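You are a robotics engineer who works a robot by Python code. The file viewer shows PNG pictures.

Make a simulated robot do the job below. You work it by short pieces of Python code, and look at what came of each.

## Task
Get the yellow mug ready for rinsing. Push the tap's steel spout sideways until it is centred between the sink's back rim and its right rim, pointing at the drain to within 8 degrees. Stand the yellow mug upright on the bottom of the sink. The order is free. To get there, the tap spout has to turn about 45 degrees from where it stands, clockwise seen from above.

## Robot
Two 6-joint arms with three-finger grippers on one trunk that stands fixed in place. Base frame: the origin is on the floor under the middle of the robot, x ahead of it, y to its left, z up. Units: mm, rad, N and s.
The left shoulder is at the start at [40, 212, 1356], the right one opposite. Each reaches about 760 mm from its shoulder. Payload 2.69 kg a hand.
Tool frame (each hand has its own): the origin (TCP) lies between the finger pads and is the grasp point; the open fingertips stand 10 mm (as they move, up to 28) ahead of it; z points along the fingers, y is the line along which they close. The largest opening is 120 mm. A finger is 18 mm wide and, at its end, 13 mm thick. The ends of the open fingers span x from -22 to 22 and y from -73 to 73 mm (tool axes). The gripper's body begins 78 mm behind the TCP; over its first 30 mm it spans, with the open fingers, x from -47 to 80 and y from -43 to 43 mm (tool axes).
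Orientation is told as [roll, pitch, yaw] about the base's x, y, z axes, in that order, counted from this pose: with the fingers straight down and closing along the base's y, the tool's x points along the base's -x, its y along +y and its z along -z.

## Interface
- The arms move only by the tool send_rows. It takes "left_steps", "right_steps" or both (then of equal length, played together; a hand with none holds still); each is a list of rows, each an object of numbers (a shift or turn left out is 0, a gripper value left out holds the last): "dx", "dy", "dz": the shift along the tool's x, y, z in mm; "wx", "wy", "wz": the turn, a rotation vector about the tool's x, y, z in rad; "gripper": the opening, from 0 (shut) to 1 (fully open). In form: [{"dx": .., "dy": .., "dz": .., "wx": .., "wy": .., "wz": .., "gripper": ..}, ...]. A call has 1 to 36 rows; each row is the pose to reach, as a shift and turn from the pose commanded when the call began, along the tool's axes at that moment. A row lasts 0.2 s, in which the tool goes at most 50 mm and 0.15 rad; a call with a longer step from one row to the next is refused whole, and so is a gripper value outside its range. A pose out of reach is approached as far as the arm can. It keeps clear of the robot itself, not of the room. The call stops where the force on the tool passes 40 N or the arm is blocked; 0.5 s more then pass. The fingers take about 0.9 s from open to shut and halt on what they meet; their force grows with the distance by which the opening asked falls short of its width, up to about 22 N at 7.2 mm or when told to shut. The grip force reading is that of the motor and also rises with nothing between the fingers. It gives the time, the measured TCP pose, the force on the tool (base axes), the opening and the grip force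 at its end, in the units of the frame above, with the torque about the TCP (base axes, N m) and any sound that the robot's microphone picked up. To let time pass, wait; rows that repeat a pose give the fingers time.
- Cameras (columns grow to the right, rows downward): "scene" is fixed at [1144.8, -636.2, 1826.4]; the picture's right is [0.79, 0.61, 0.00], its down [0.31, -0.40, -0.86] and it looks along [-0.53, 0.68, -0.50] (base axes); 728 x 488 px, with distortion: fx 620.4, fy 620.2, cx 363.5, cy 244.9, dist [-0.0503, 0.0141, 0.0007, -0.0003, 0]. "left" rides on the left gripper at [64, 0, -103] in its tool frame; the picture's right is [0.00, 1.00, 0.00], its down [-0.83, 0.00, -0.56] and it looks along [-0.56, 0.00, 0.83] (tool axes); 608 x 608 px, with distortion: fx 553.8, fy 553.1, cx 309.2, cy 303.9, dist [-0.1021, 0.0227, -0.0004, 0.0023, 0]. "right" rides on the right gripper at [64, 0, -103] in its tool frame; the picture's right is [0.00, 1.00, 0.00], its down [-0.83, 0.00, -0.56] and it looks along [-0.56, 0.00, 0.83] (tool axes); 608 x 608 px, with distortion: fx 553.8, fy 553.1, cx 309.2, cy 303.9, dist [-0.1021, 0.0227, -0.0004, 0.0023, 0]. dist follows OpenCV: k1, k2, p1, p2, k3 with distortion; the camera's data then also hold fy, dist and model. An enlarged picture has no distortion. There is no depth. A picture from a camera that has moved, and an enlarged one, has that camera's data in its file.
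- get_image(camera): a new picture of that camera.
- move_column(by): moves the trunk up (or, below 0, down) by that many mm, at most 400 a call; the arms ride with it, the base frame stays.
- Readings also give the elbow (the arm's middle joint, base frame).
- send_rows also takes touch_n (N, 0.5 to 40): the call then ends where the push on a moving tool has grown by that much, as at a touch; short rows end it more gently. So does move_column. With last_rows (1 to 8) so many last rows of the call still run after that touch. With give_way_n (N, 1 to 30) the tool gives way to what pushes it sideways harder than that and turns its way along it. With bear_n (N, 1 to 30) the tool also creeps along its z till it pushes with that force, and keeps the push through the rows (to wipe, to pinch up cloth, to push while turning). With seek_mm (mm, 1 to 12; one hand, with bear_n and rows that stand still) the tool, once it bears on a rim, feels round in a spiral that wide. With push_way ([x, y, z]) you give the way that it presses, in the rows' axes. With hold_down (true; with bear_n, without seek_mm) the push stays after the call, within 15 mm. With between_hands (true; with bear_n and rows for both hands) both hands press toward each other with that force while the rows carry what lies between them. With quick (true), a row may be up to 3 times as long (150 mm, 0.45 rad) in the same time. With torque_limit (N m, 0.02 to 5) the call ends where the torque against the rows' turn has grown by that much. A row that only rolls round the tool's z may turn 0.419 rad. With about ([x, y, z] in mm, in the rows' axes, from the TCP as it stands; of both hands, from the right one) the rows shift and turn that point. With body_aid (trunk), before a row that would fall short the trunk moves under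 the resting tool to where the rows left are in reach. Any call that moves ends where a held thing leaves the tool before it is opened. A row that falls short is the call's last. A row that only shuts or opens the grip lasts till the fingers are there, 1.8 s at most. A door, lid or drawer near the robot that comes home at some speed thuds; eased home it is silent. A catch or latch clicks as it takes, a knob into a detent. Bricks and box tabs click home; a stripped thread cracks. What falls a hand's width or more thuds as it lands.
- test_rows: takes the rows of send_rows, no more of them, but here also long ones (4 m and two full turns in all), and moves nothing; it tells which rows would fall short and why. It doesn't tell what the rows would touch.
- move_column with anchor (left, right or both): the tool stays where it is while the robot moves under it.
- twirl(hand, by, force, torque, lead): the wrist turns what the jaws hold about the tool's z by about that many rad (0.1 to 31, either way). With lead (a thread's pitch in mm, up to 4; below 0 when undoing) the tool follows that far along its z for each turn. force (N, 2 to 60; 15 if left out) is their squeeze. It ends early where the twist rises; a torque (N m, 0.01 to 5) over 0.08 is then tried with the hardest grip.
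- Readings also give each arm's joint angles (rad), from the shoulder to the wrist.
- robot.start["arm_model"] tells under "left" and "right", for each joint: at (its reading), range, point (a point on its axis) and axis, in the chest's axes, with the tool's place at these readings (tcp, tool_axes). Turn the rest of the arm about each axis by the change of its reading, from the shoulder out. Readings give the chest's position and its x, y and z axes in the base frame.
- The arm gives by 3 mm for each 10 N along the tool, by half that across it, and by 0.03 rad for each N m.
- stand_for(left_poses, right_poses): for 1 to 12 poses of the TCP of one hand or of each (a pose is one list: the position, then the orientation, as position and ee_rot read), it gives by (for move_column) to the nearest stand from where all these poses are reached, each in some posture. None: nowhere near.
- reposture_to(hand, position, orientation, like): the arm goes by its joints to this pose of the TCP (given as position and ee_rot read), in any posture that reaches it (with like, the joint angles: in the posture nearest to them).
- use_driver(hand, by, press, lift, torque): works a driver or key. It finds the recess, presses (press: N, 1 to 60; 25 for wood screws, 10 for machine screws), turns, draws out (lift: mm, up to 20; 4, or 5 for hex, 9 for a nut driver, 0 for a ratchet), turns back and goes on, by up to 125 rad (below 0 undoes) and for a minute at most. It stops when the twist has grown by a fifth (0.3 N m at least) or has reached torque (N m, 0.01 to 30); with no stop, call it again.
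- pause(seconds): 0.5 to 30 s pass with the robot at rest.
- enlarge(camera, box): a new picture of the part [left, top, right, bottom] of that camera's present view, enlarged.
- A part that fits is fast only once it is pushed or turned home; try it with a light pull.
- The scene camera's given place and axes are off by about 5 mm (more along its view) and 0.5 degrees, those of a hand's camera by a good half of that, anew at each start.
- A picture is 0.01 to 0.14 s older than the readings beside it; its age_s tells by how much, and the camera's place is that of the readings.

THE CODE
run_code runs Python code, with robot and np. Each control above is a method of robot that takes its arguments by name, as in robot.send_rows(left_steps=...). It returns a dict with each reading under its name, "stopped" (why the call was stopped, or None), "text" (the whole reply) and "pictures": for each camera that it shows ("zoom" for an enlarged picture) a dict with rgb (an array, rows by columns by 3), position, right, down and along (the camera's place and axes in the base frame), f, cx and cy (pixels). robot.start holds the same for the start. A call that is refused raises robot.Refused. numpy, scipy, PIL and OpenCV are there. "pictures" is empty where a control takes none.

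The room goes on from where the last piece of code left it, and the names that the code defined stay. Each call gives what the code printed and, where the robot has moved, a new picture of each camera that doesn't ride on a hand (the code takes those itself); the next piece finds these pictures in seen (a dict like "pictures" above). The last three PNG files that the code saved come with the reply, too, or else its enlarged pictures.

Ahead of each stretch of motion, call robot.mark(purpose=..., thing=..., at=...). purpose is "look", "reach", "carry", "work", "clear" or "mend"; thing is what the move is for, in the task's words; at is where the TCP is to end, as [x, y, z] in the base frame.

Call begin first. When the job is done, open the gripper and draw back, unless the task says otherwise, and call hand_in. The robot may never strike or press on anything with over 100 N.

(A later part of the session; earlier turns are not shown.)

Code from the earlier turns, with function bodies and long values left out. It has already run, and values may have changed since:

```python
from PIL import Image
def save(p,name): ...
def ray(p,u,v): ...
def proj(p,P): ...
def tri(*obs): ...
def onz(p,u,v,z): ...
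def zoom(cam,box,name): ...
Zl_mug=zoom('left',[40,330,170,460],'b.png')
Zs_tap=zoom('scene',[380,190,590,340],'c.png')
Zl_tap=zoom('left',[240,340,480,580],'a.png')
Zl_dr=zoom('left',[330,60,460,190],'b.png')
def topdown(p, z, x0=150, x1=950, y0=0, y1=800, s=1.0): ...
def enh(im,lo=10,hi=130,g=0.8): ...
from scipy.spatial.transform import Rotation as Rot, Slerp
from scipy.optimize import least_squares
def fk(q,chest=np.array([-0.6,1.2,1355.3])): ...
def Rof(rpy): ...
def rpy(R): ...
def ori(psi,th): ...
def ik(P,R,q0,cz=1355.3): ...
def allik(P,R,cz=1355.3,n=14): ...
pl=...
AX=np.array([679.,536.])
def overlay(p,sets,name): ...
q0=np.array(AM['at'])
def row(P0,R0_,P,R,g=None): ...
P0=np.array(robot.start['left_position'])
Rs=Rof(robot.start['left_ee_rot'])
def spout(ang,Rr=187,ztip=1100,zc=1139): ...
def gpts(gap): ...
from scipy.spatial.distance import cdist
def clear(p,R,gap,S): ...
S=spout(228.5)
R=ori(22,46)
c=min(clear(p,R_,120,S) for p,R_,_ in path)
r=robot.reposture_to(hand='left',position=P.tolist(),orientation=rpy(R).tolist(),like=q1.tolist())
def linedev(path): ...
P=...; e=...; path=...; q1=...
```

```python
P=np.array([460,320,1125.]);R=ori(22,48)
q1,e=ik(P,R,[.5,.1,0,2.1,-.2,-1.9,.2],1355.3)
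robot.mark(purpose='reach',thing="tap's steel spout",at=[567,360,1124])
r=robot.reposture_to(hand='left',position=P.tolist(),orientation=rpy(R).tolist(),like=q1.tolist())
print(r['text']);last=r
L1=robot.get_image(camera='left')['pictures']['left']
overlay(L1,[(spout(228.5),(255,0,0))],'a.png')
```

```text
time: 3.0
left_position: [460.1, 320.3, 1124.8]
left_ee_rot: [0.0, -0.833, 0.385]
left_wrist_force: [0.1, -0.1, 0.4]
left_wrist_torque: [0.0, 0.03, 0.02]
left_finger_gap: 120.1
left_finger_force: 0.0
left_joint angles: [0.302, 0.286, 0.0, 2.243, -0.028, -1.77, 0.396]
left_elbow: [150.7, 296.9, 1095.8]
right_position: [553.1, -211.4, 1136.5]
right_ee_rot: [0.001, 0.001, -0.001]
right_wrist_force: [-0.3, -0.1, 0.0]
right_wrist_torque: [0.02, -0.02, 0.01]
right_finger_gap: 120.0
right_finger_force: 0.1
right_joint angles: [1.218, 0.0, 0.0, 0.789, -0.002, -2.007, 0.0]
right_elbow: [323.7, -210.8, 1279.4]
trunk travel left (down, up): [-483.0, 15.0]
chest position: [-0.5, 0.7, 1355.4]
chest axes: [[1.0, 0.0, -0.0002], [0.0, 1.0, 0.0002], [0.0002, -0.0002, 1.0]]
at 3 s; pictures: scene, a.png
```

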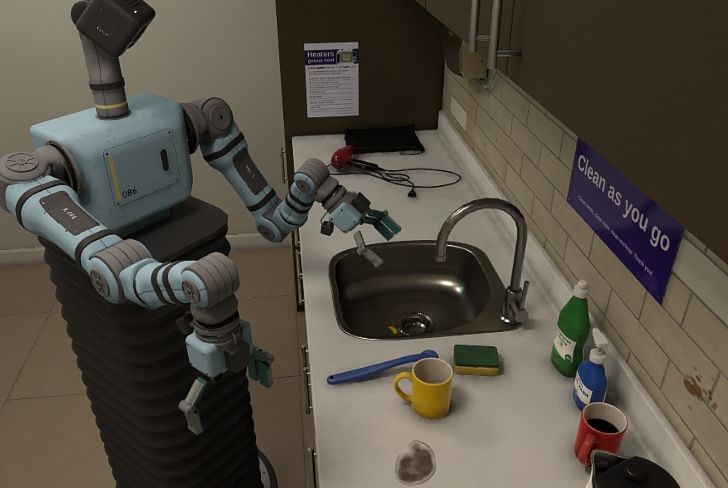

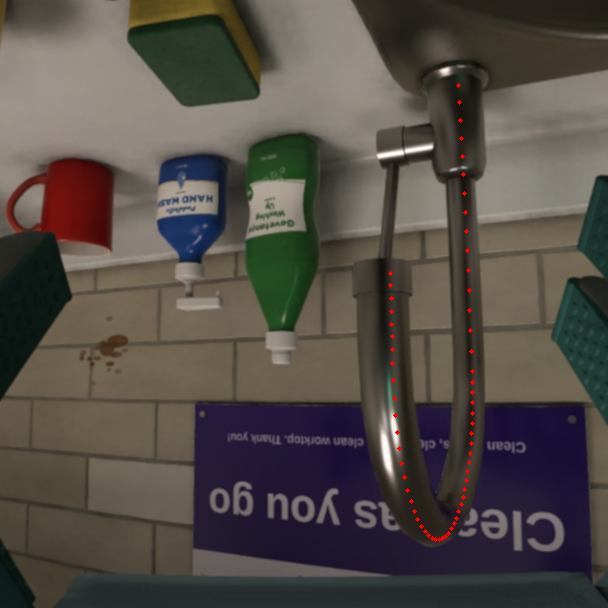

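```python
print('tip',tri((Zl_tap,113,152),(L1,382,261)),tri((Zl_tap,113,152),(L1,382,261),(Zs_tap,217,224)))
print('base',tri((Zl_tap,414,71),(L1,455,78)))
print('bodytop',tri((Zl_tap,440,187),(L1,461,177)))
print('drain',onz(Zl_dr,330,305,782))
print('tube diam',50/553.8*((np.array([555,395,1115])-L1['position'])@L1['along']))
```

```text
tip (array([ 559.31 ,  394.802, 1093.758]), [0.4, 0.4]) (array([ 555.908,  396.045, 1098.949]), [1.6, 5.3, 6.5])
base (array([686.526, 539.243, 901.149]), [0.6, 0.6])
bodytop (array([683.729, 538.097, 987.782]), [0.2, 0.2])
drain [412.537 526.118 782.   ]
tube diam 21.491354279523296
at 3 s; pictures: none, as the robot has not moved
```

```python
AX=np.array([683.,538.]);DR=np.array([414.,527.]);RS=190
Rp=ori(24,52);hp=np.array([np.cos(np.radians(24)),np.sin(np.radians(24)),0])
def pushP(a):
    t=np.array([*(AX+RS*np.array([np.cos(np.radians(a)),np.sin(np.radians(a))])),1121])
    return t-24*Rp[:,1]-5*hp
cur=[np.array([460,320,1125.]),ori(22,48)]
def mkrows(poses): return [row(cur[0],cur[1],*p) for p in poses]
def go(poses,**kw):
    global last
    last=robot.send_rows(left_steps=mkrows(poses),**kw)
    if last['stopped']: cur[:]=[np.array(last['left_position']),Rof(last['left_ee_rot'])]
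    else: cur[:]=[np.array(poses[-1][0],float),poses[-1][1]]
    print('stopped:',last['stopped']);print('\n'.join(l for l in last['text'].split('\n') if not l.startswith(('right_','chest axes'))))
    return last
def slerp(Ra,Rb,s): return Ra@Rot.from_rotvec(s*Rot.from_matrix(Ra.T@Rb).as_rotvec()).as_matrix()
A=pushP(233.5);print(A,pushP(182.3))
ss=[.02,.05,.10,.16,.24,.33,.44,.58,.73,.86,.96,1]
app=[(cur[0]+(A-cur[0])*s+np.array([4,-10,0])*np.sin(np.pi*s),slerp(cur[1],Rp,s),0) for s in ss]
push=[(pushP(a),Rp,0) for a in np.linspace(233.5,182,12)[1:]]
t=robot.test_rows(left_steps=mkrows(app+push))['text'];print(t)
if 'every row' in t:
    robot.mark(purpose='reach',thing="tap's steel spout",at=A.tolist())
    go(app)
    L2=robot.get_image(camera='left')['pictures']['left'];save(L2,'a.png')
    z=zoom('scene',[360,180,560,313],'b.png')
```

```text
[ 575.178  361.308 1121.   ] [ 498.347  506.416 1121.   ]
every row is in reach
stopped: None
time: 5.8
left_position: [575.4, 362.2, 1121.3]
left_ee_rot: [0.004, -0.906, 0.412]
left_wrist_force: [-0.3, -0.1, 0.4]
left_wrist_torque: [0.0, -0.01, 0.02]
left_finger_gap: 0.1
left_finger_force: 17.8
left_joint angles: [0.555, 0.274, 0.0, 1.684, -0.063, -1.395, 0.356]
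left_elbow: [209.6, 291.2, 1128.1]
left joints allow a turn about the tool's z of: [3.316, -2.618]
trunk travel left (down, up): [-483.0, 15.0]
chest position: [-0.5, 1.1, 1355.4]
b.png (485, 728, 3) 2245.2 12.5 236.8
at 6 s; pictures: scene, a.png, b.png
```

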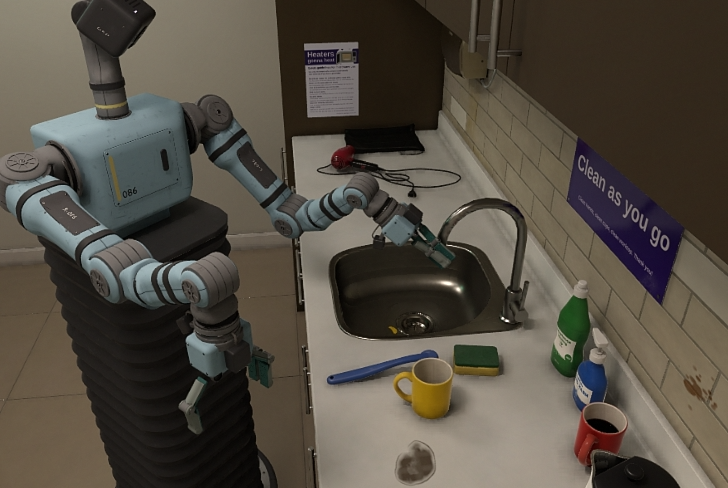

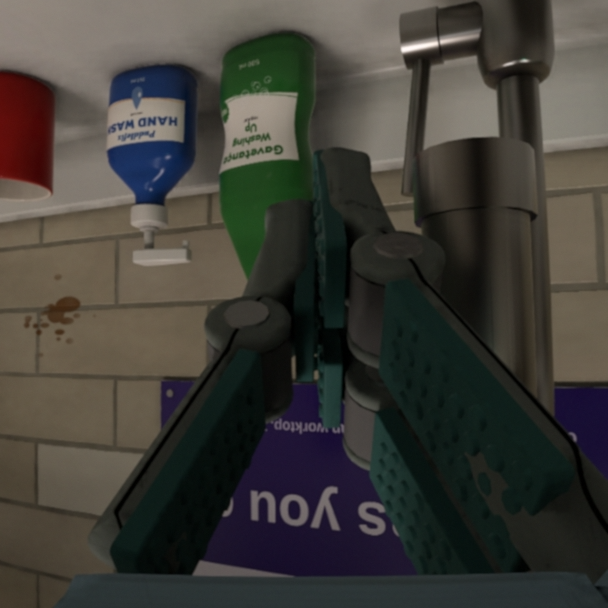

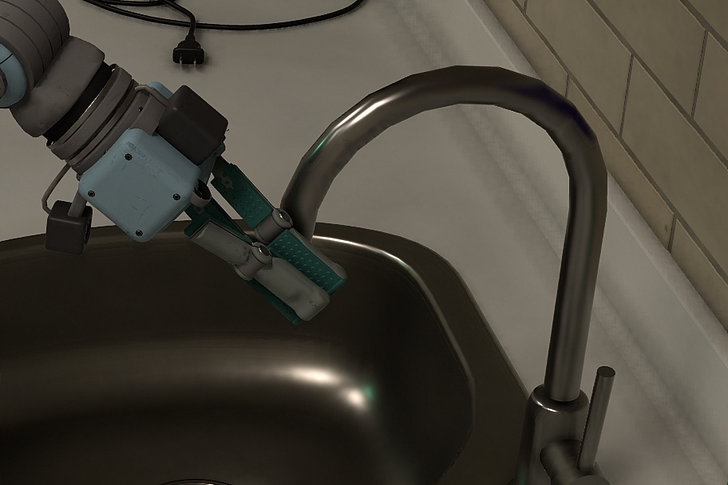

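```python
def ease(n): 
    t=np.arange(1,n+1)/n;return t*t*(3-2*t)
push=[(pushP(233.5+(183.6-233.5)*s),Rp,0) for s in ease(16)]
robot.mark(purpose='work',thing="tap's steel spout",at=push[-1][0].tolist())
go(push)
L3=robot.get_image(camera='left')['pictures']['left'];overlay(L3,[(spout(182.3,190,1095,1135),(255,0,0))],'a.png')
Z3=zoom('scene',[330,160,570,320],'b.png');overlay(Z3,[(spout(182.3,190,1095,1135),(255,0,0))],'b.png')
```

```text
stopped: None
time: 9.2
left_position: [500.3, 501.3, 1120.6]
left_ee_rot: [0.005, -0.905, 0.409]
left_wrist_force: [0.7, -1.7, 0.8]
left_wrist_torque: [0.02, 0.0, -0.04]
left_finger_gap: 0.1
left_finger_force: 17.3
left_joint angles: [0.244, 0.913, 0.0, 1.758, 0.473, -1.152, 0.586]
left_elbow: [109.5, 442.8, 1186.9]
left joints allow a turn about the tool's z of: [3.491, -2.269]
trunk travel left (down, up): [-483.0, 15.0]
chest position: [-0.3, 0.8, 1355.4]
b.png (485, 728, 3) 1869.5 101.2 257.6
at 9 s; pictures: scene, a.png, b.png
```

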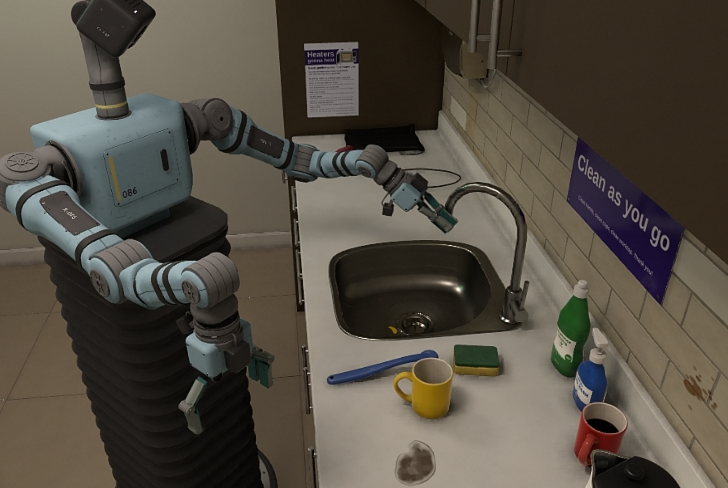

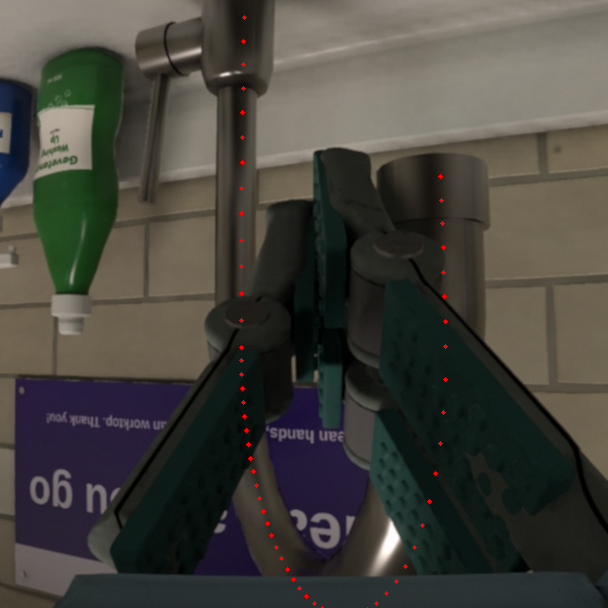

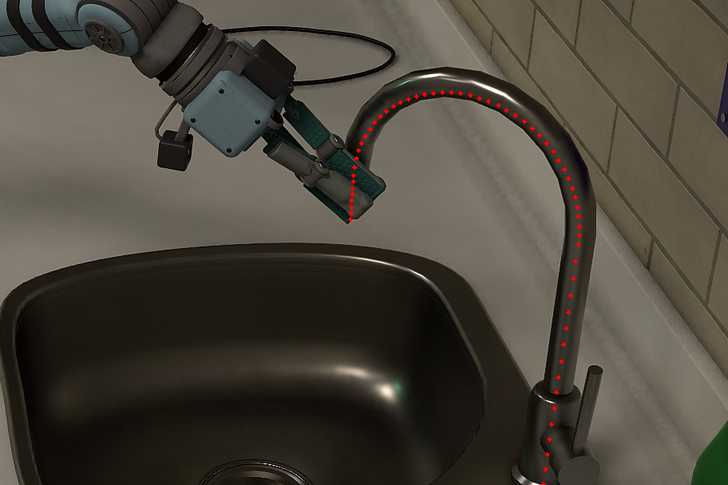

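```python
def bez(Ps,t):
    Ps=[np.array(p,float) for p in Ps]
    while len(Ps)>1: Ps=[a+(b-a)*t for a,b in zip(Ps[:-1],Ps[1:])]
    return Ps[0]
Rg=ori(10,43);G=np.array([685,176,969.]);PG=G-85*Rg[:,2];up=np.array([0,0,100.])
S=spout(182.3,190,1095,1135)
ps=[]
for s in ease(14):
    p=bez([cur[0],cur[0]+[10,-120,0],PG+up+[-65,60,0],PG+up],s)
    ps.append((p,slerp(cur[1],Rg,s),1 if cur[0][1]-p[1]>90 else 0))
print([round(clear(p,R,120*g,S)) for p,R,g in ps])
t=robot.test_rows(left_steps=mkrows(ps+[(G+up,Rg,1),(G+up+[6,0,-5],Rg,1)]))['text'];print(t)
if 'every row' in t:
    robot.mark(purpose='reach',thing='yellow mug',at=G.tolist())
    go(ps)
    if not last['stopped']:
        last=robot.move_column(by=-100);print(last['text']);cur[0]=cur[0]-up
    L4=robot.get_image(camera='left')['pictures']['left'];save(L4,'a.png')
    Z4=zoom('scene',[330,160,570,320],'b.png');overlay(Z4,[(S,(255,0,0))],'b.png')
```

```text
[3, 17, 40, 70, 54, 93, 132, 171, 206, 235, 258, 272, 280, 283]
every row is in reach
stopped: None
time: 12.5
left_position: [628.4, 166.1, 1129.8]
left_ee_rot: [0.007, -0.751, 0.168]
left_wrist_force: [0.4, 0.4, 0.3]
left_wrist_torque: [-0.01, 0.0, 0.06]
left_finger_gap: 120.2
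left_finger_force: 0.2
left_joint angles: [0.812, -0.199, 0.0, 1.356, -0.325, -1.435, 0.183]
left_elbow: [268.9, 153.5, 1178.8]
left joints allow a turn about the tool's z of: [3.142, -2.793]
trunk travel left (down, up): [-483.0, 15.0]
chest position: [-0.4, 0.9, 1355.4]
time: 14.2
left_position: [628.5, 165.6, 1029.5]
left_ee_rot: [0.005, -0.751, 0.171]
left_wrist_force: [0.4, 0.3, -0.1]
left_wrist_torque: [0.0, 0.01, 0.01]
left_finger_gap: 120.2
left_finger_force: 0.1
left_joint angles: [0.812, -0.199, 0.0, 1.361, -0.323, -1.438, 0.183]
left_elbow: [268.0, 149.7, 1079.6]
right_position: [552.9, -212.3, 1036.3]
right_ee_rot: [0.001, 0.001, -0.001]
right_wrist_force: [0.8, -0.5, -0.3]
right_wrist_torque: [-0.04, 0.01, -0.04]
right_finger_gap: 120.0
right_finger_force: 0.0
right_joint angles: [1.22, 0.0, 0.0, 0.789, 0.0, -2.011, 0.0]
right_elbow: [326.3, -209.4, 1178.9]
trunk travel left (down, up): [-383.0, 115.0]
chest position: [1.0, 0.4, 1254.4]
chest axes: [[1.0, 0.0, -0.0002], [0.0, 1.0, 0.0], [0.0002, 0.0, 1.0]]
b.png (485, 728, 3) 1869.5 101.2 257.6
at 14 s; pictures: scene, a.png, b.png
```

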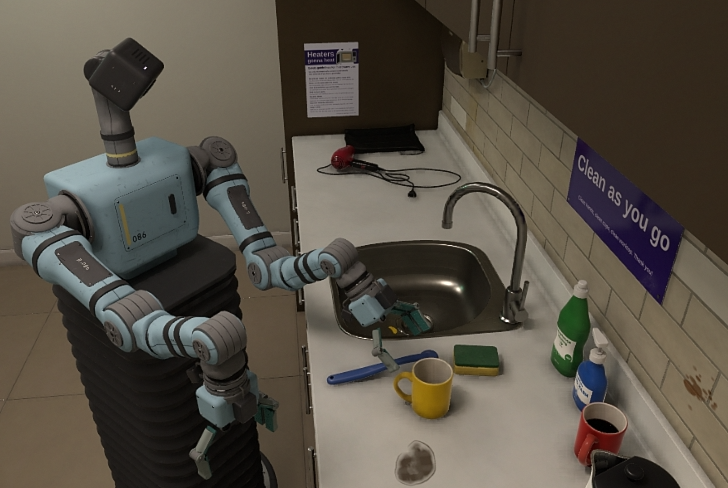

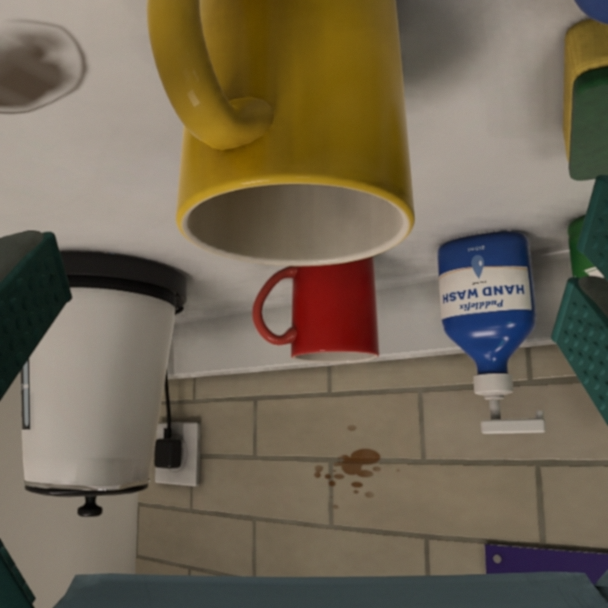

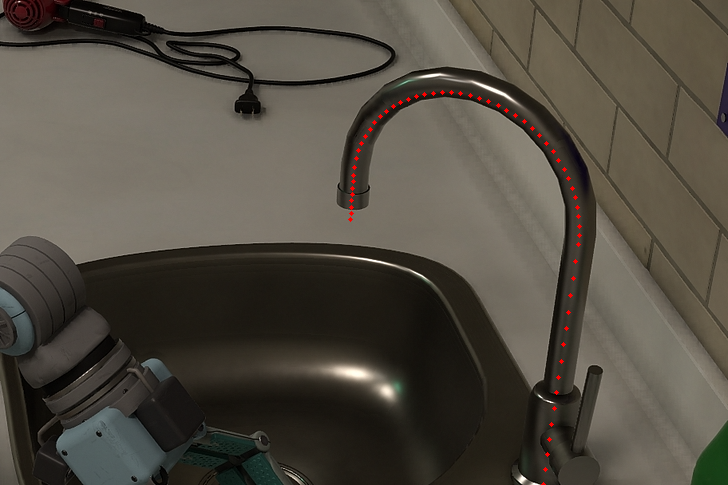

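```python
p4=[(176,219),(187,199),(220,183),(260,176),(300,175),(340,178),(380,188),(406,204),(414,221),(403,241),(370,257),(335,264),(295,266),(255,263),(215,254),(186,237)]
def res(c):
    o=[]
    for p,pp in ((L4,p4),(Zl_mug,pl)):
        X=np.array([onz(p,u,v,c[2]) for u,v in pp])[:,:2];o+=list(np.linalg.norm(X-c[:2],axis=1)-c[3])
    return o
s=least_squares(res,[685,176,998,40]);print(s.x,s.fun.std());M=s.x
print('scene offset of tip before',proj(Zs_tap,[558,395,1095])-[217,224],'now',proj(Z4,S[-1])-[353,202])
G=np.array([M[0],M[1],M[2]-30]);Rk=ori(3,43);K=np.array([452,424,G[2]-126])
carry=[(bez([G,G+[0,0,130],G+[-40,45,90],K+[25,-27,230],K+[0,0,240],K+[0,0,22]],s),slerp(Rg,Rk,s),0) for s in ease(20)]
for p,R,_ in carry: print(p.round(),'mug bottom',round(p[2]-65),round(clear(p,R,80,S)))
print(robot.test_rows(left_steps=mkrows([(G,Rg,1)]+carry+[(K-[0,0,15],Rk,0)]))['text'])
```

```text
[687.881 172.226 995.781  40.594] 1.305154349801824
scene offset of tip before [[-2.371 15.034]] now [[-2.939 16.995]]
[688. 172. 970.] mug bottom 905 292
[688. 173. 983.] mug bottom 918 292
[686. 174. 999.] mug bottom 934 290
[ 683.  178. 1017.] mug bottom 952 287
[ 676.  186. 1034.] mug bottom 969 279
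[ 664.  199. 1046.] mug bottom 981 267
[ 646.  218. 1055.] mug bottom 990 250
[ 623.  242. 1061.] mug bottom 996 229
[ 595.  272. 1063.] mug bottom 998 202
[ 565.  304. 1061.] mug bottom 996 164
[ 536.  335. 1056.] mug bottom 991 127
[ 509.  363. 1047.] mug bottom 982 96
[ 488.  386. 1033.] mug bottom 968 77
[ 472.  403. 1012.] mug bottom 947 76
[462. 414. 984.] mug bottom 919 83
[456. 420. 953.] mug bottom 888 93
[453. 423. 920.] mug bottom 855 112
[452. 424. 891.] mug bottom 826 129
[452. 424. 870.] mug bottom 805 142
[452. 424. 862.] mug bottom 797 146
every row is in reach
at 14 s; pictures: scene
```

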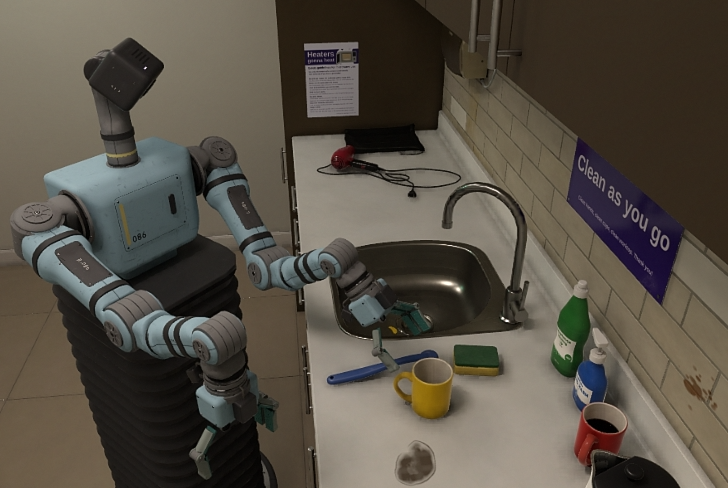

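```python
G=np.array([687.5,172,966.])
robot.mark(purpose='reach',thing='yellow mug',at=G.tolist())
ps=[(cur[0]+(G-cur[0])*s,Rg,1) for s in ease(6)]+[(G,Rg,0)]
go(ps)
L5=robot.get_image(camera='left')['pictures']['left'];save(L5,'a.png')
Z5=zoom('scene',[330,300,510,420],'b.png')
```

```text
stopped: None
time: 17.0
left_position: [688.4, 171.3, 964.5]
left_ee_rot: [0.002, -0.753, 0.171]
left_wrist_force: [1.4, 1.6, 3.6]
left_wrist_torque: [0.03, 0.06, 0.0]
left_finger_gap: 76.1
left_finger_force: 21.4
left_joint angles: [1.005, -0.136, 0.0, 0.684, -0.307, -0.974, 0.339]
left_elbow: [303.7, 170.8, 1123.1]
left joints allow a turn about the tool's z of: [3.316, -2.618]
trunk travel left (down, up): [-383.0, 115.0]
chest position: [0.6, 0.4, 1254.6]
b.png (485, 728, 3) 2487.5 135.8 -221.2
at 17 s; pictures: scene, a.png, b.png
```

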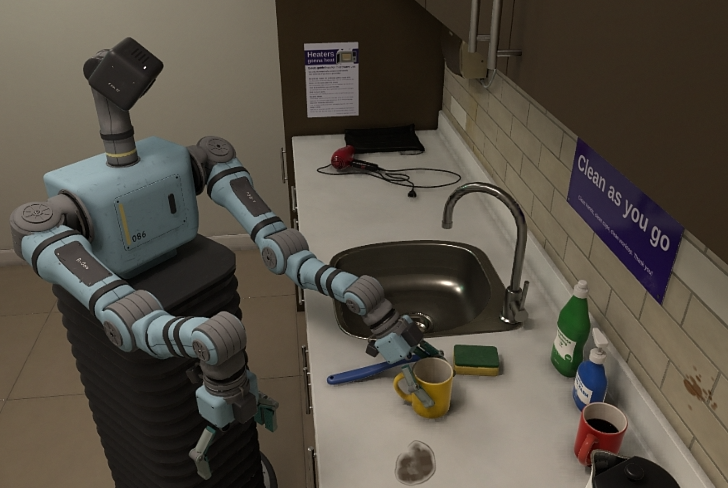

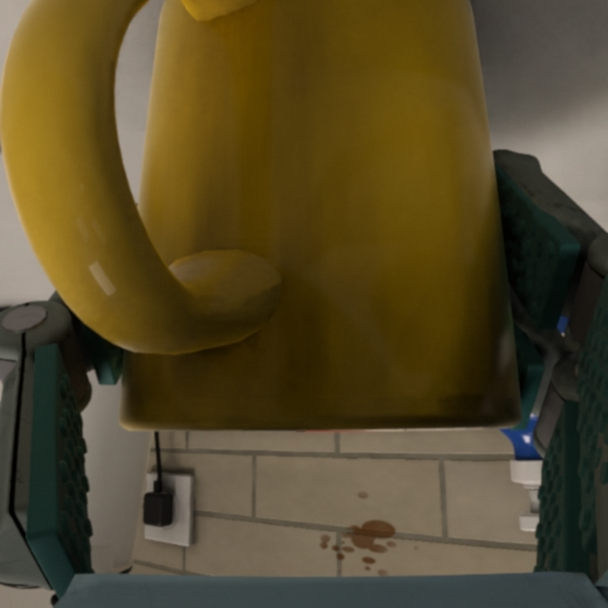

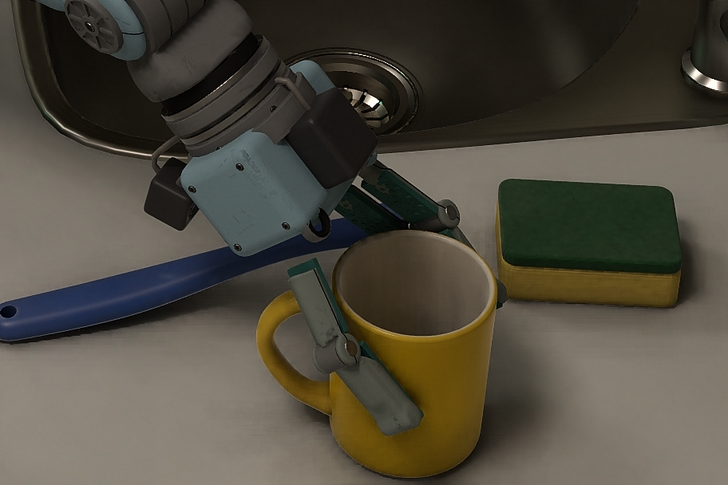

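```python
K=np.array([453,424,840.])
carry=[(bez([G,G+[0,0,130],G+[-40,45,90],K+[25,-27,230],K+[0,0,240],K+[0,0,26]],s),slerp(Rg,Rk,s),0) for s in ease(20)]
robot.mark(purpose='carry',thing='yellow mug',at=K.tolist())
go(carry)
L6=robot.get_image(camera='left')['pictures']['left'];save(L6,'a.png')
Z6=zoom('scene',[300,220,510,360],'b.png')
```

```text
stopped: None
time: 21.6
left_position: [453.8, 422.5, 863.2]
left_ee_rot: [-0.001, -0.746, 0.054]
left_wrist_force: [0.3, -0.1, -2.7]
left_wrist_torque: [0.01, -0.01, 0.03]
left_finger_gap: 76.1
left_finger_force: 22.0
left_joint angles: [-0.021, 0.733, 0.0, 1.646, 0.644, -0.86, 0.134]
left_elbow: [64.8, 406.9, 1037.4]
left joints allow a turn about the tool's z of: [3.142, -2.793]
trunk travel left (down, up): [-383.0, 115.0]
chest position: [0.9, 1.1, 1255.6]
b.png (485, 728, 3) 2141.6 219.7 86.3
at 22 s; pictures: scene, a.png, b.png
```

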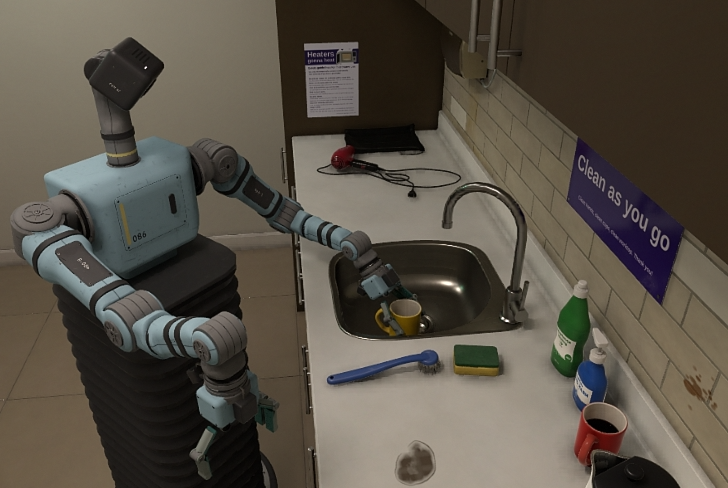

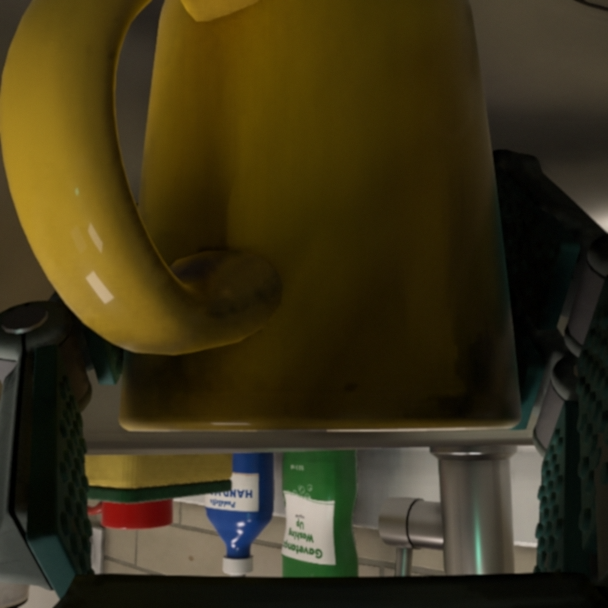

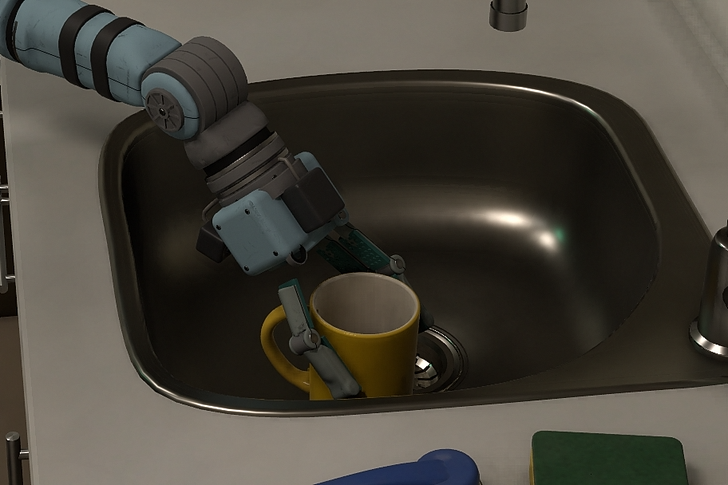

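```python
robot.mark(purpose='carry',thing='yellow mug',at=K.tolist())
dzs=list(np.cumsum([5,5,5,4]+[2.5]*12))
go([(cur[0]-[0,0,d],Rk,0) for d in dzs],touch_n=2.5)
L7=robot.get_image(camera='left')['pictures']['left'];save(L7,'a.png')
Z7=zoom('scene',[300,220,510,360],'b.png')
```

```text
stopped: stopped in row 11 (left hand): the force on the tool changed by as much as was asked; the commanded pose now lies on the row's line, as far along as the tool got
time: 24.2
left_position: [452.0, 424.1, 833.4]
left_ee_rot: [-0.001, -0.749, 0.054]
left_wrist_force: [0.1, -0.2, -2.1]
left_wrist_torque: [-0.02, -0.06, -0.04]
left_finger_gap: 76.1
left_finger_force: 22.0
left_joint angles: [-0.012, 0.67, 0.0, 1.539, 0.642, -0.785, 0.045]
left_elbow: [63.6, 394.9, 1025.9]
left joints allow a turn about the tool's z of: [2.967, -2.967]
trunk travel left (down, up): [-383.0, 115.0]
chest position: [1.0, 1.1, 1255.5]
stopped in row 11 (left hand): the force on the tool changed by as much as was asked; the commanded pose now lies on the row's line, as far along as the tool got
b.png (485, 728, 3) 2141.6 219.7 86.3
at 24 s; pictures: scene, a.png, b.png
```

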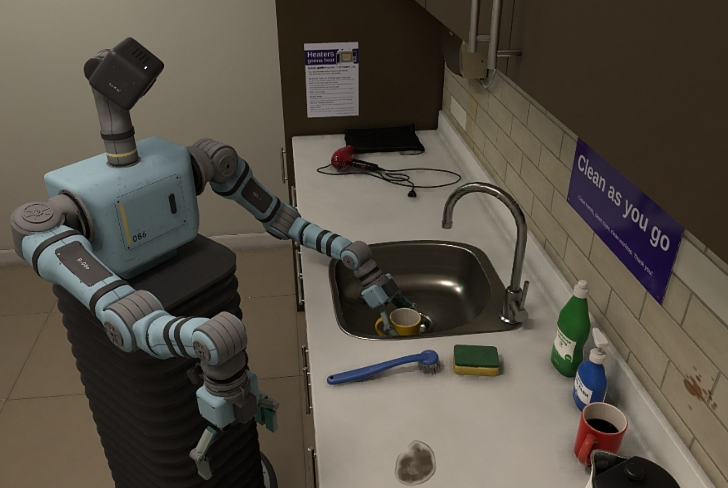

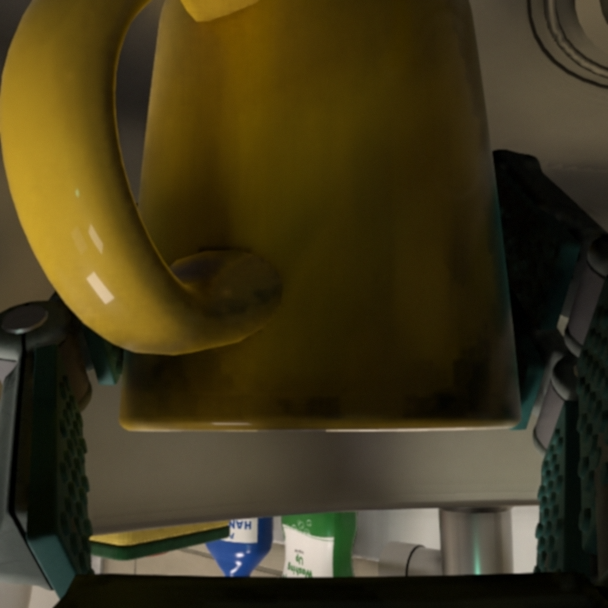

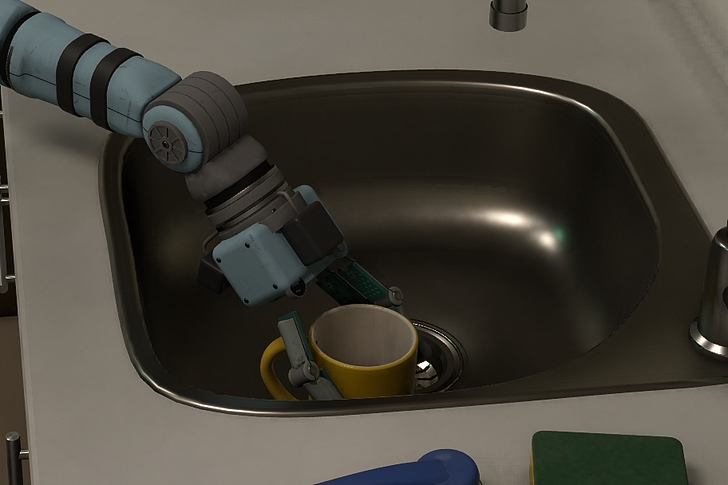

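```python
B=cur[0]-[0,0,0.8];E=np.array([385,385,1000.])
out=[(bez([B,B+[-35,-2,70],E],s),Rk,1) for s in ease(9)]
t=robot.test_rows(left_steps=mkrows(out))['text'];print(t)
robot.mark(purpose='clear',thing='yellow mug',at=E.tolist())
go([(B,Rk),(B,Rk,1)])
if not last['stopped'] and last['left_finger_gap']>110 and 'every row' in t:
    go(out)
L8=robot.get_image(camera='left')['pictures']['left'];overlay(L8,[(S,(255,0,0))],'a.png')
Z8=zoom('scene',[345,270,480,360],'b.png')
```

```text
left hand would fall short: row 8, 9 (row 8: the arm can't take that pose from this posture; short by 21.0 mm and 0.0 rad; the last pose is in reach with the trunk moved by 50.0 mm; with body_aid the robot looks for a place from which the rows are in reach)
stopped: None
time: 25.2
left_position: [451.8, 423.9, 832.9]
left_ee_rot: [-0.002, -0.75, 0.054]
left_wrist_force: [0.3, 0.2, -0.5]
left_wrist_torque: [-0.04, 0.0, -0.04]
left_finger_gap: 119.6
left_finger_force: 0.1
left_joint angles: [-0.012, 0.668, 0.0, 1.536, 0.642, -0.78, 0.042]
left_elbow: [63.8, 395.2, 1025.6]
left joints allow a turn about the tool's z of: [2.967, -2.967]
trunk travel left (down, up): [-383.0, 115.0]
chest position: [0.5, 0.7, 1255.6]
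b.png (485, 728, 3) 3332.8 99.8 -135.1
at 25 s; pictures: scene, a.png, b.png
```

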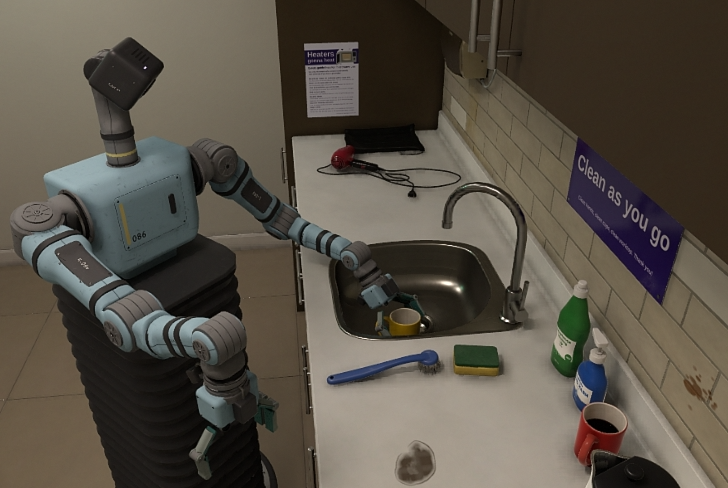

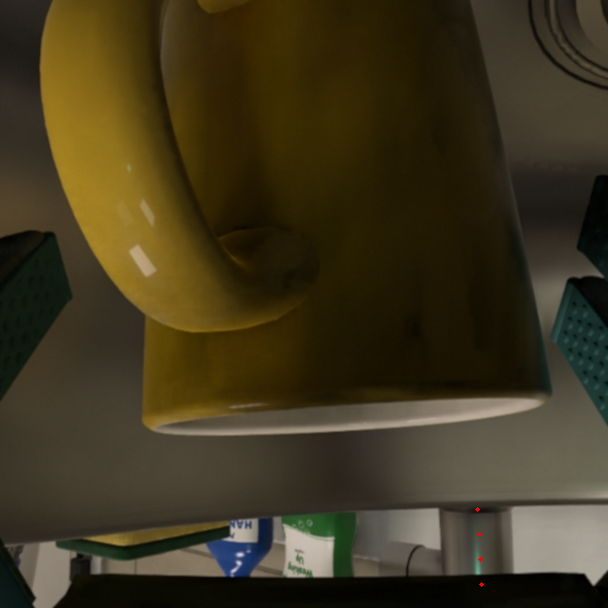

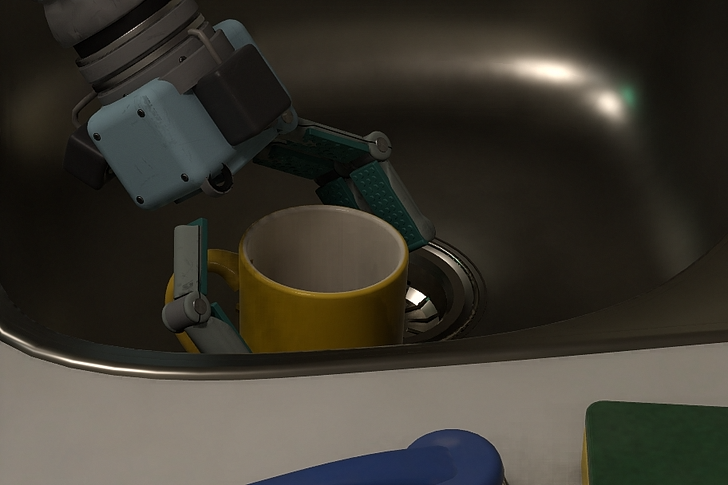

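```python
L8=robot.get_image(camera='left')['pictures']['left']
Z8r=zoom('left',[130,200,570,640-32],'a.png')
Z8d=robot.enlarge(camera='left',box=[500,0,608,108])['pictures']['zoom'];Image.fromarray(enh(Z8d['rgb'],5,120)).save('b.png')
Z8s=zoom('scene',[345,280,465,360],'c.png')
for E,th in (([420,385,1000],43),([410,390,990],50),([420,380,1010],50)):
    out=[(bez([B,B+[-30,-2,70],E],s),slerp(Rk,ori(3,th),s*s),1) for s in ease(9)]
    print(E,th,robot.test_rows(left_steps=mkrows(out))['text'])
```

```text
a.png (608, 608, 3) 729.6 247.4 169.3
c.png (485, 728, 3) 3746.7 112.5 -212.1
[420, 385, 1000] 43 every row is in reach
[410, 390, 990] 50 every row is in reach
[420, 380, 1010] 50 every row is in reach
at 25 s; pictures: scene, a.png, b.png, c.png
```

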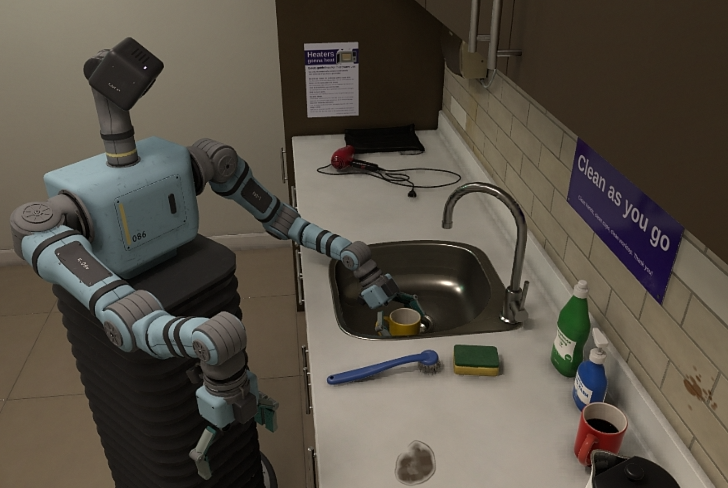

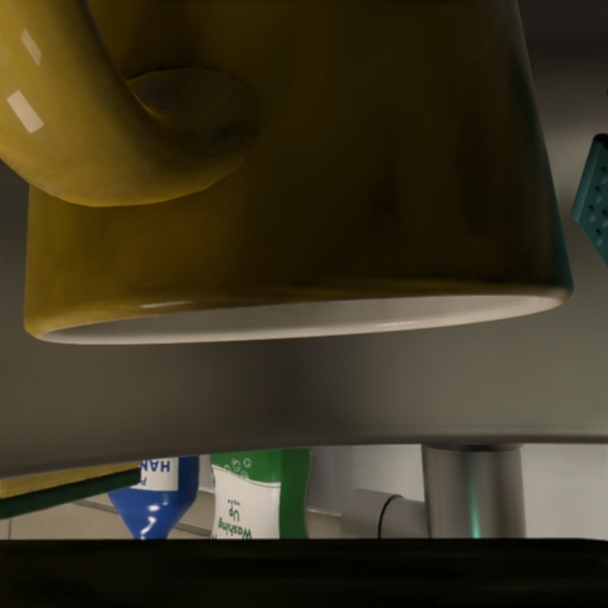

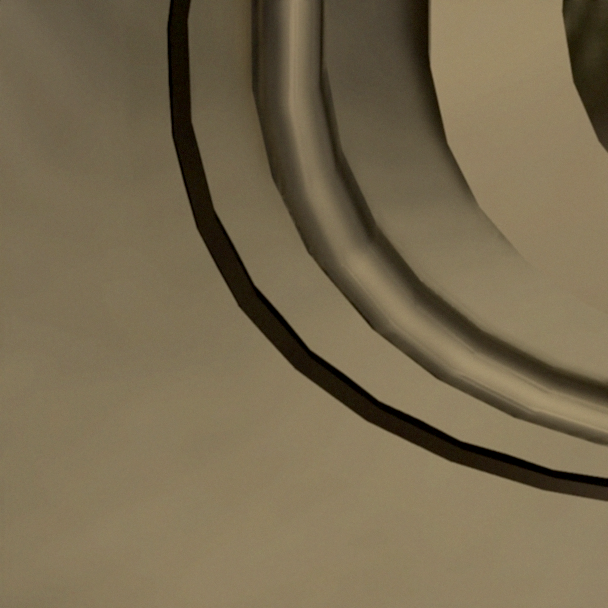

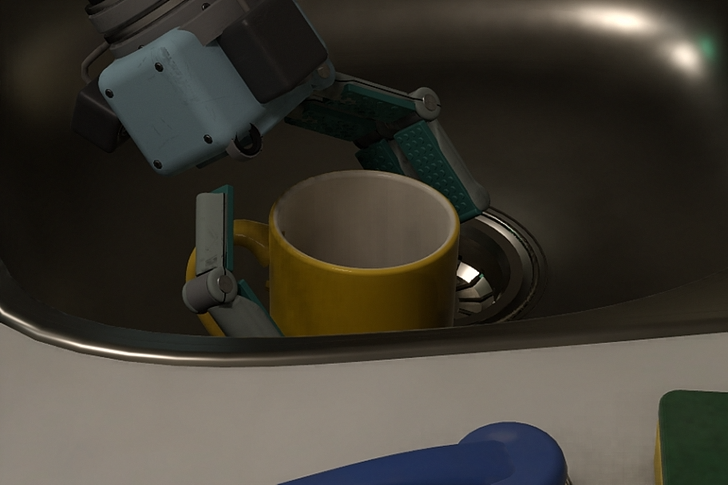

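```python
def fitcirc(p,pp,c0,r):
    def f(c):
        n=np.array([c[3],c[4],1]);n/=np.linalg.norm(n);a=np.cross([0,1,0],n);a/=np.linalg.norm(a);b=np.cross(n,a)
        t=np.linspace(0,2*np.pi,6000);uv=proj(p,c[:3]+r*(np.outer(np.cos(t),a)+np.outer(np.sin(t),b)))
        return cdist(np.array(pp,float),uv).min(1)
    s=least_squares(f,c0,x_scale=[1,1,1,.02,.02],diff_step=None);return s.x,np.degrees(np.arctan(np.hypot(*s.x[3:]))),s.fun.max()
print(fitcirc(Z8r,[(33,336),(100,320),(200,310),(300,302),(400,297),(500,295),(563,299),(500,318),(400,331),(300,338),(200,342),(100,344)],[450,428,861,-.03,.06],38.5))
d8=[(167,50),(172,135),(197,230),(240,308),(297,368),(370,420),(450,461),(545,490),(605,499)]
d0=[(121,315),(140,222),(200,146),(280,103),(350,95),(440,118),(510,190),(538,290),(510,400),(430,487),(320,517),(220,490),(150,420)]
def res(c):
    o=[]
    for p,pp in ((Z8d,d8),(Zl_dr,d0)):
        X=np.array([onz(p,u,v,c[2]) for u,v in pp])[:,:2];o+=list(np.linalg.norm(X-c[:2],axis=1)-c[3])
    return o
s=least_squares(res,[414,527,770,54]);print('drain',s.x,s.fun.std());D=s.x
print('peel',onz(Zl_dr,62,258,D[2]+3),onz(Zl_dr,110,245,D[2]+3))
print('counter: front edge / base', tri((Zl_tap,414,71),(L1,455,78)))
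tip=onz(L3,433,165,1094);o,d=ray(L3,433,200)
ts=np.linspace(60,200,1400);X=o+np.outer(ts,d);X=X[np.argmin(abs(np.linalg.norm(X[:,:2]-AX,axis=1)-190))]
ang=lambda v:np.degrees(np.arctan2(v[1],v[0]))%360
print('spout',X,ang(X[:2]-AX),'drain dir',ang(D[:2]-AX))
```

```text
(array([449.399, 430.803, 863.091,  -0.049,   0.055]), np.float64(4.234371649293298), np.float64(1.164835335651181))
drain [420.196 528.493 764.672  56.052] 0.8178571089914477
peel [403.97  456.83  767.672] [400.703 469.337 767.672]
counter: front edge / base (array([686.526, 539.243, 901.149]), [0.6, 0.6])
spout [ 493.24   528.086 1101.044] 182.9906717183708 drain dir 182.07168560525466
at 25 s; pictures: none, as the robot has not moved
```

```python
E=np.array([420,380,1010.])
out=[(bez([B,B+[-25,1,55],B+[-30,0,110],E],s),slerp(Rk,ori(3,50),s*s),1) for s in ease(9)]
t=robot.test_rows(left_steps=mkrows(out))['text'];print(t,min(clear(p,R,120,S) for p,R,_ in out))
if 'every row' in t:
    robot.mark(purpose='clear',thing='yellow mug',at=E.tolist())
    go(out)
L9=robot.get_image(camera='left')['pictures']['left'];overlay(L9,[(S,(255,0,0))],'a.png')
Z9=zoom('scene',[345,280,465,360],'b.png')
Z10=zoom('scene',[330,160,570,320],'c.png');overlay(Z10,[(S,(255,0,0))],'c.png')
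```

```text
every row is in reach 108.14791008257731
stopped: None
time: 27.4
left_position: [420.6, 381.2, 1007.9]
left_ee_rot: [0.005, -0.869, 0.046]
left_wrist_force: [-0.1, 0.2, -0.4]
left_wrist_torque: [-0.01, 0.05, 0.05]
left_finger_gap: 119.6
left_finger_force: 0.1
left_joint angles: [-0.255, 1.285, 0.0, 2.246, 0.529, -0.922, 0.927]
left_elbow: [45.9, 495.3, 1168.4]
left joints allow a turn about the tool's z of: [3.84, -2.094]
trunk travel left (down, up): [-383.0, 115.0]
chest position: [0.6, 0.8, 1255.6]
b.png (485, 728, 3) 3746.7 112.5 -212.1
c.png (485, 728, 3) 1869.5 101.2 257.6
at 27 s; pictures: scene, a.png, b.png, c.png
```

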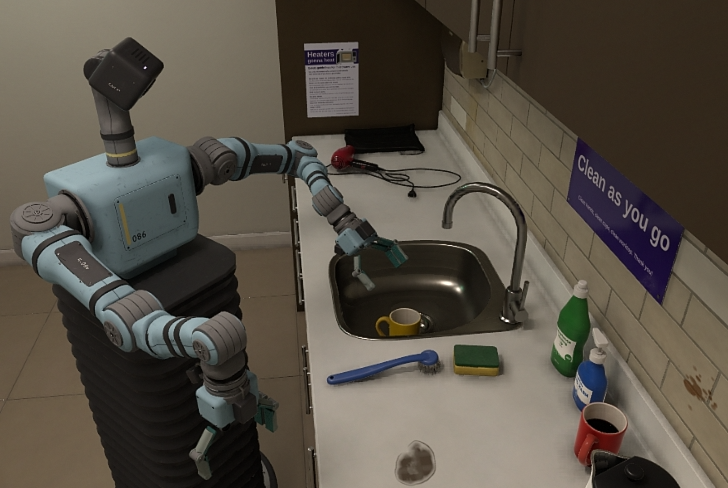

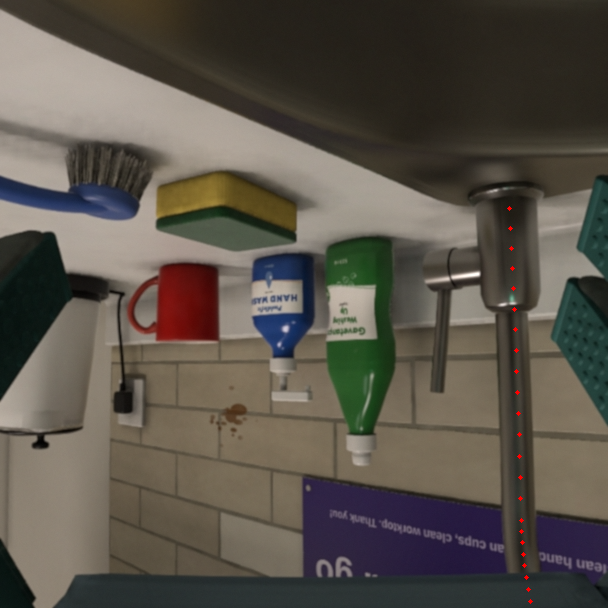

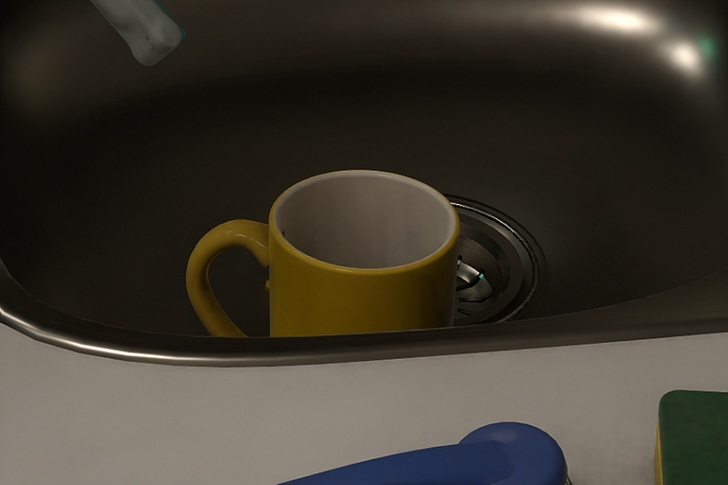

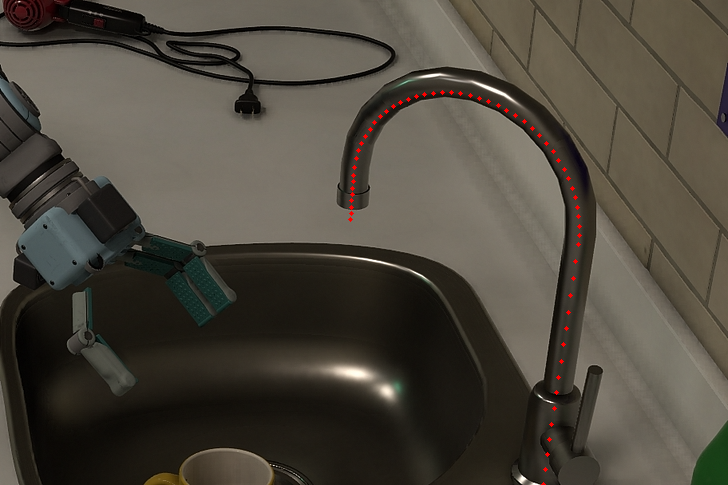

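Request:
hand_in()

```text
Handed in.
```

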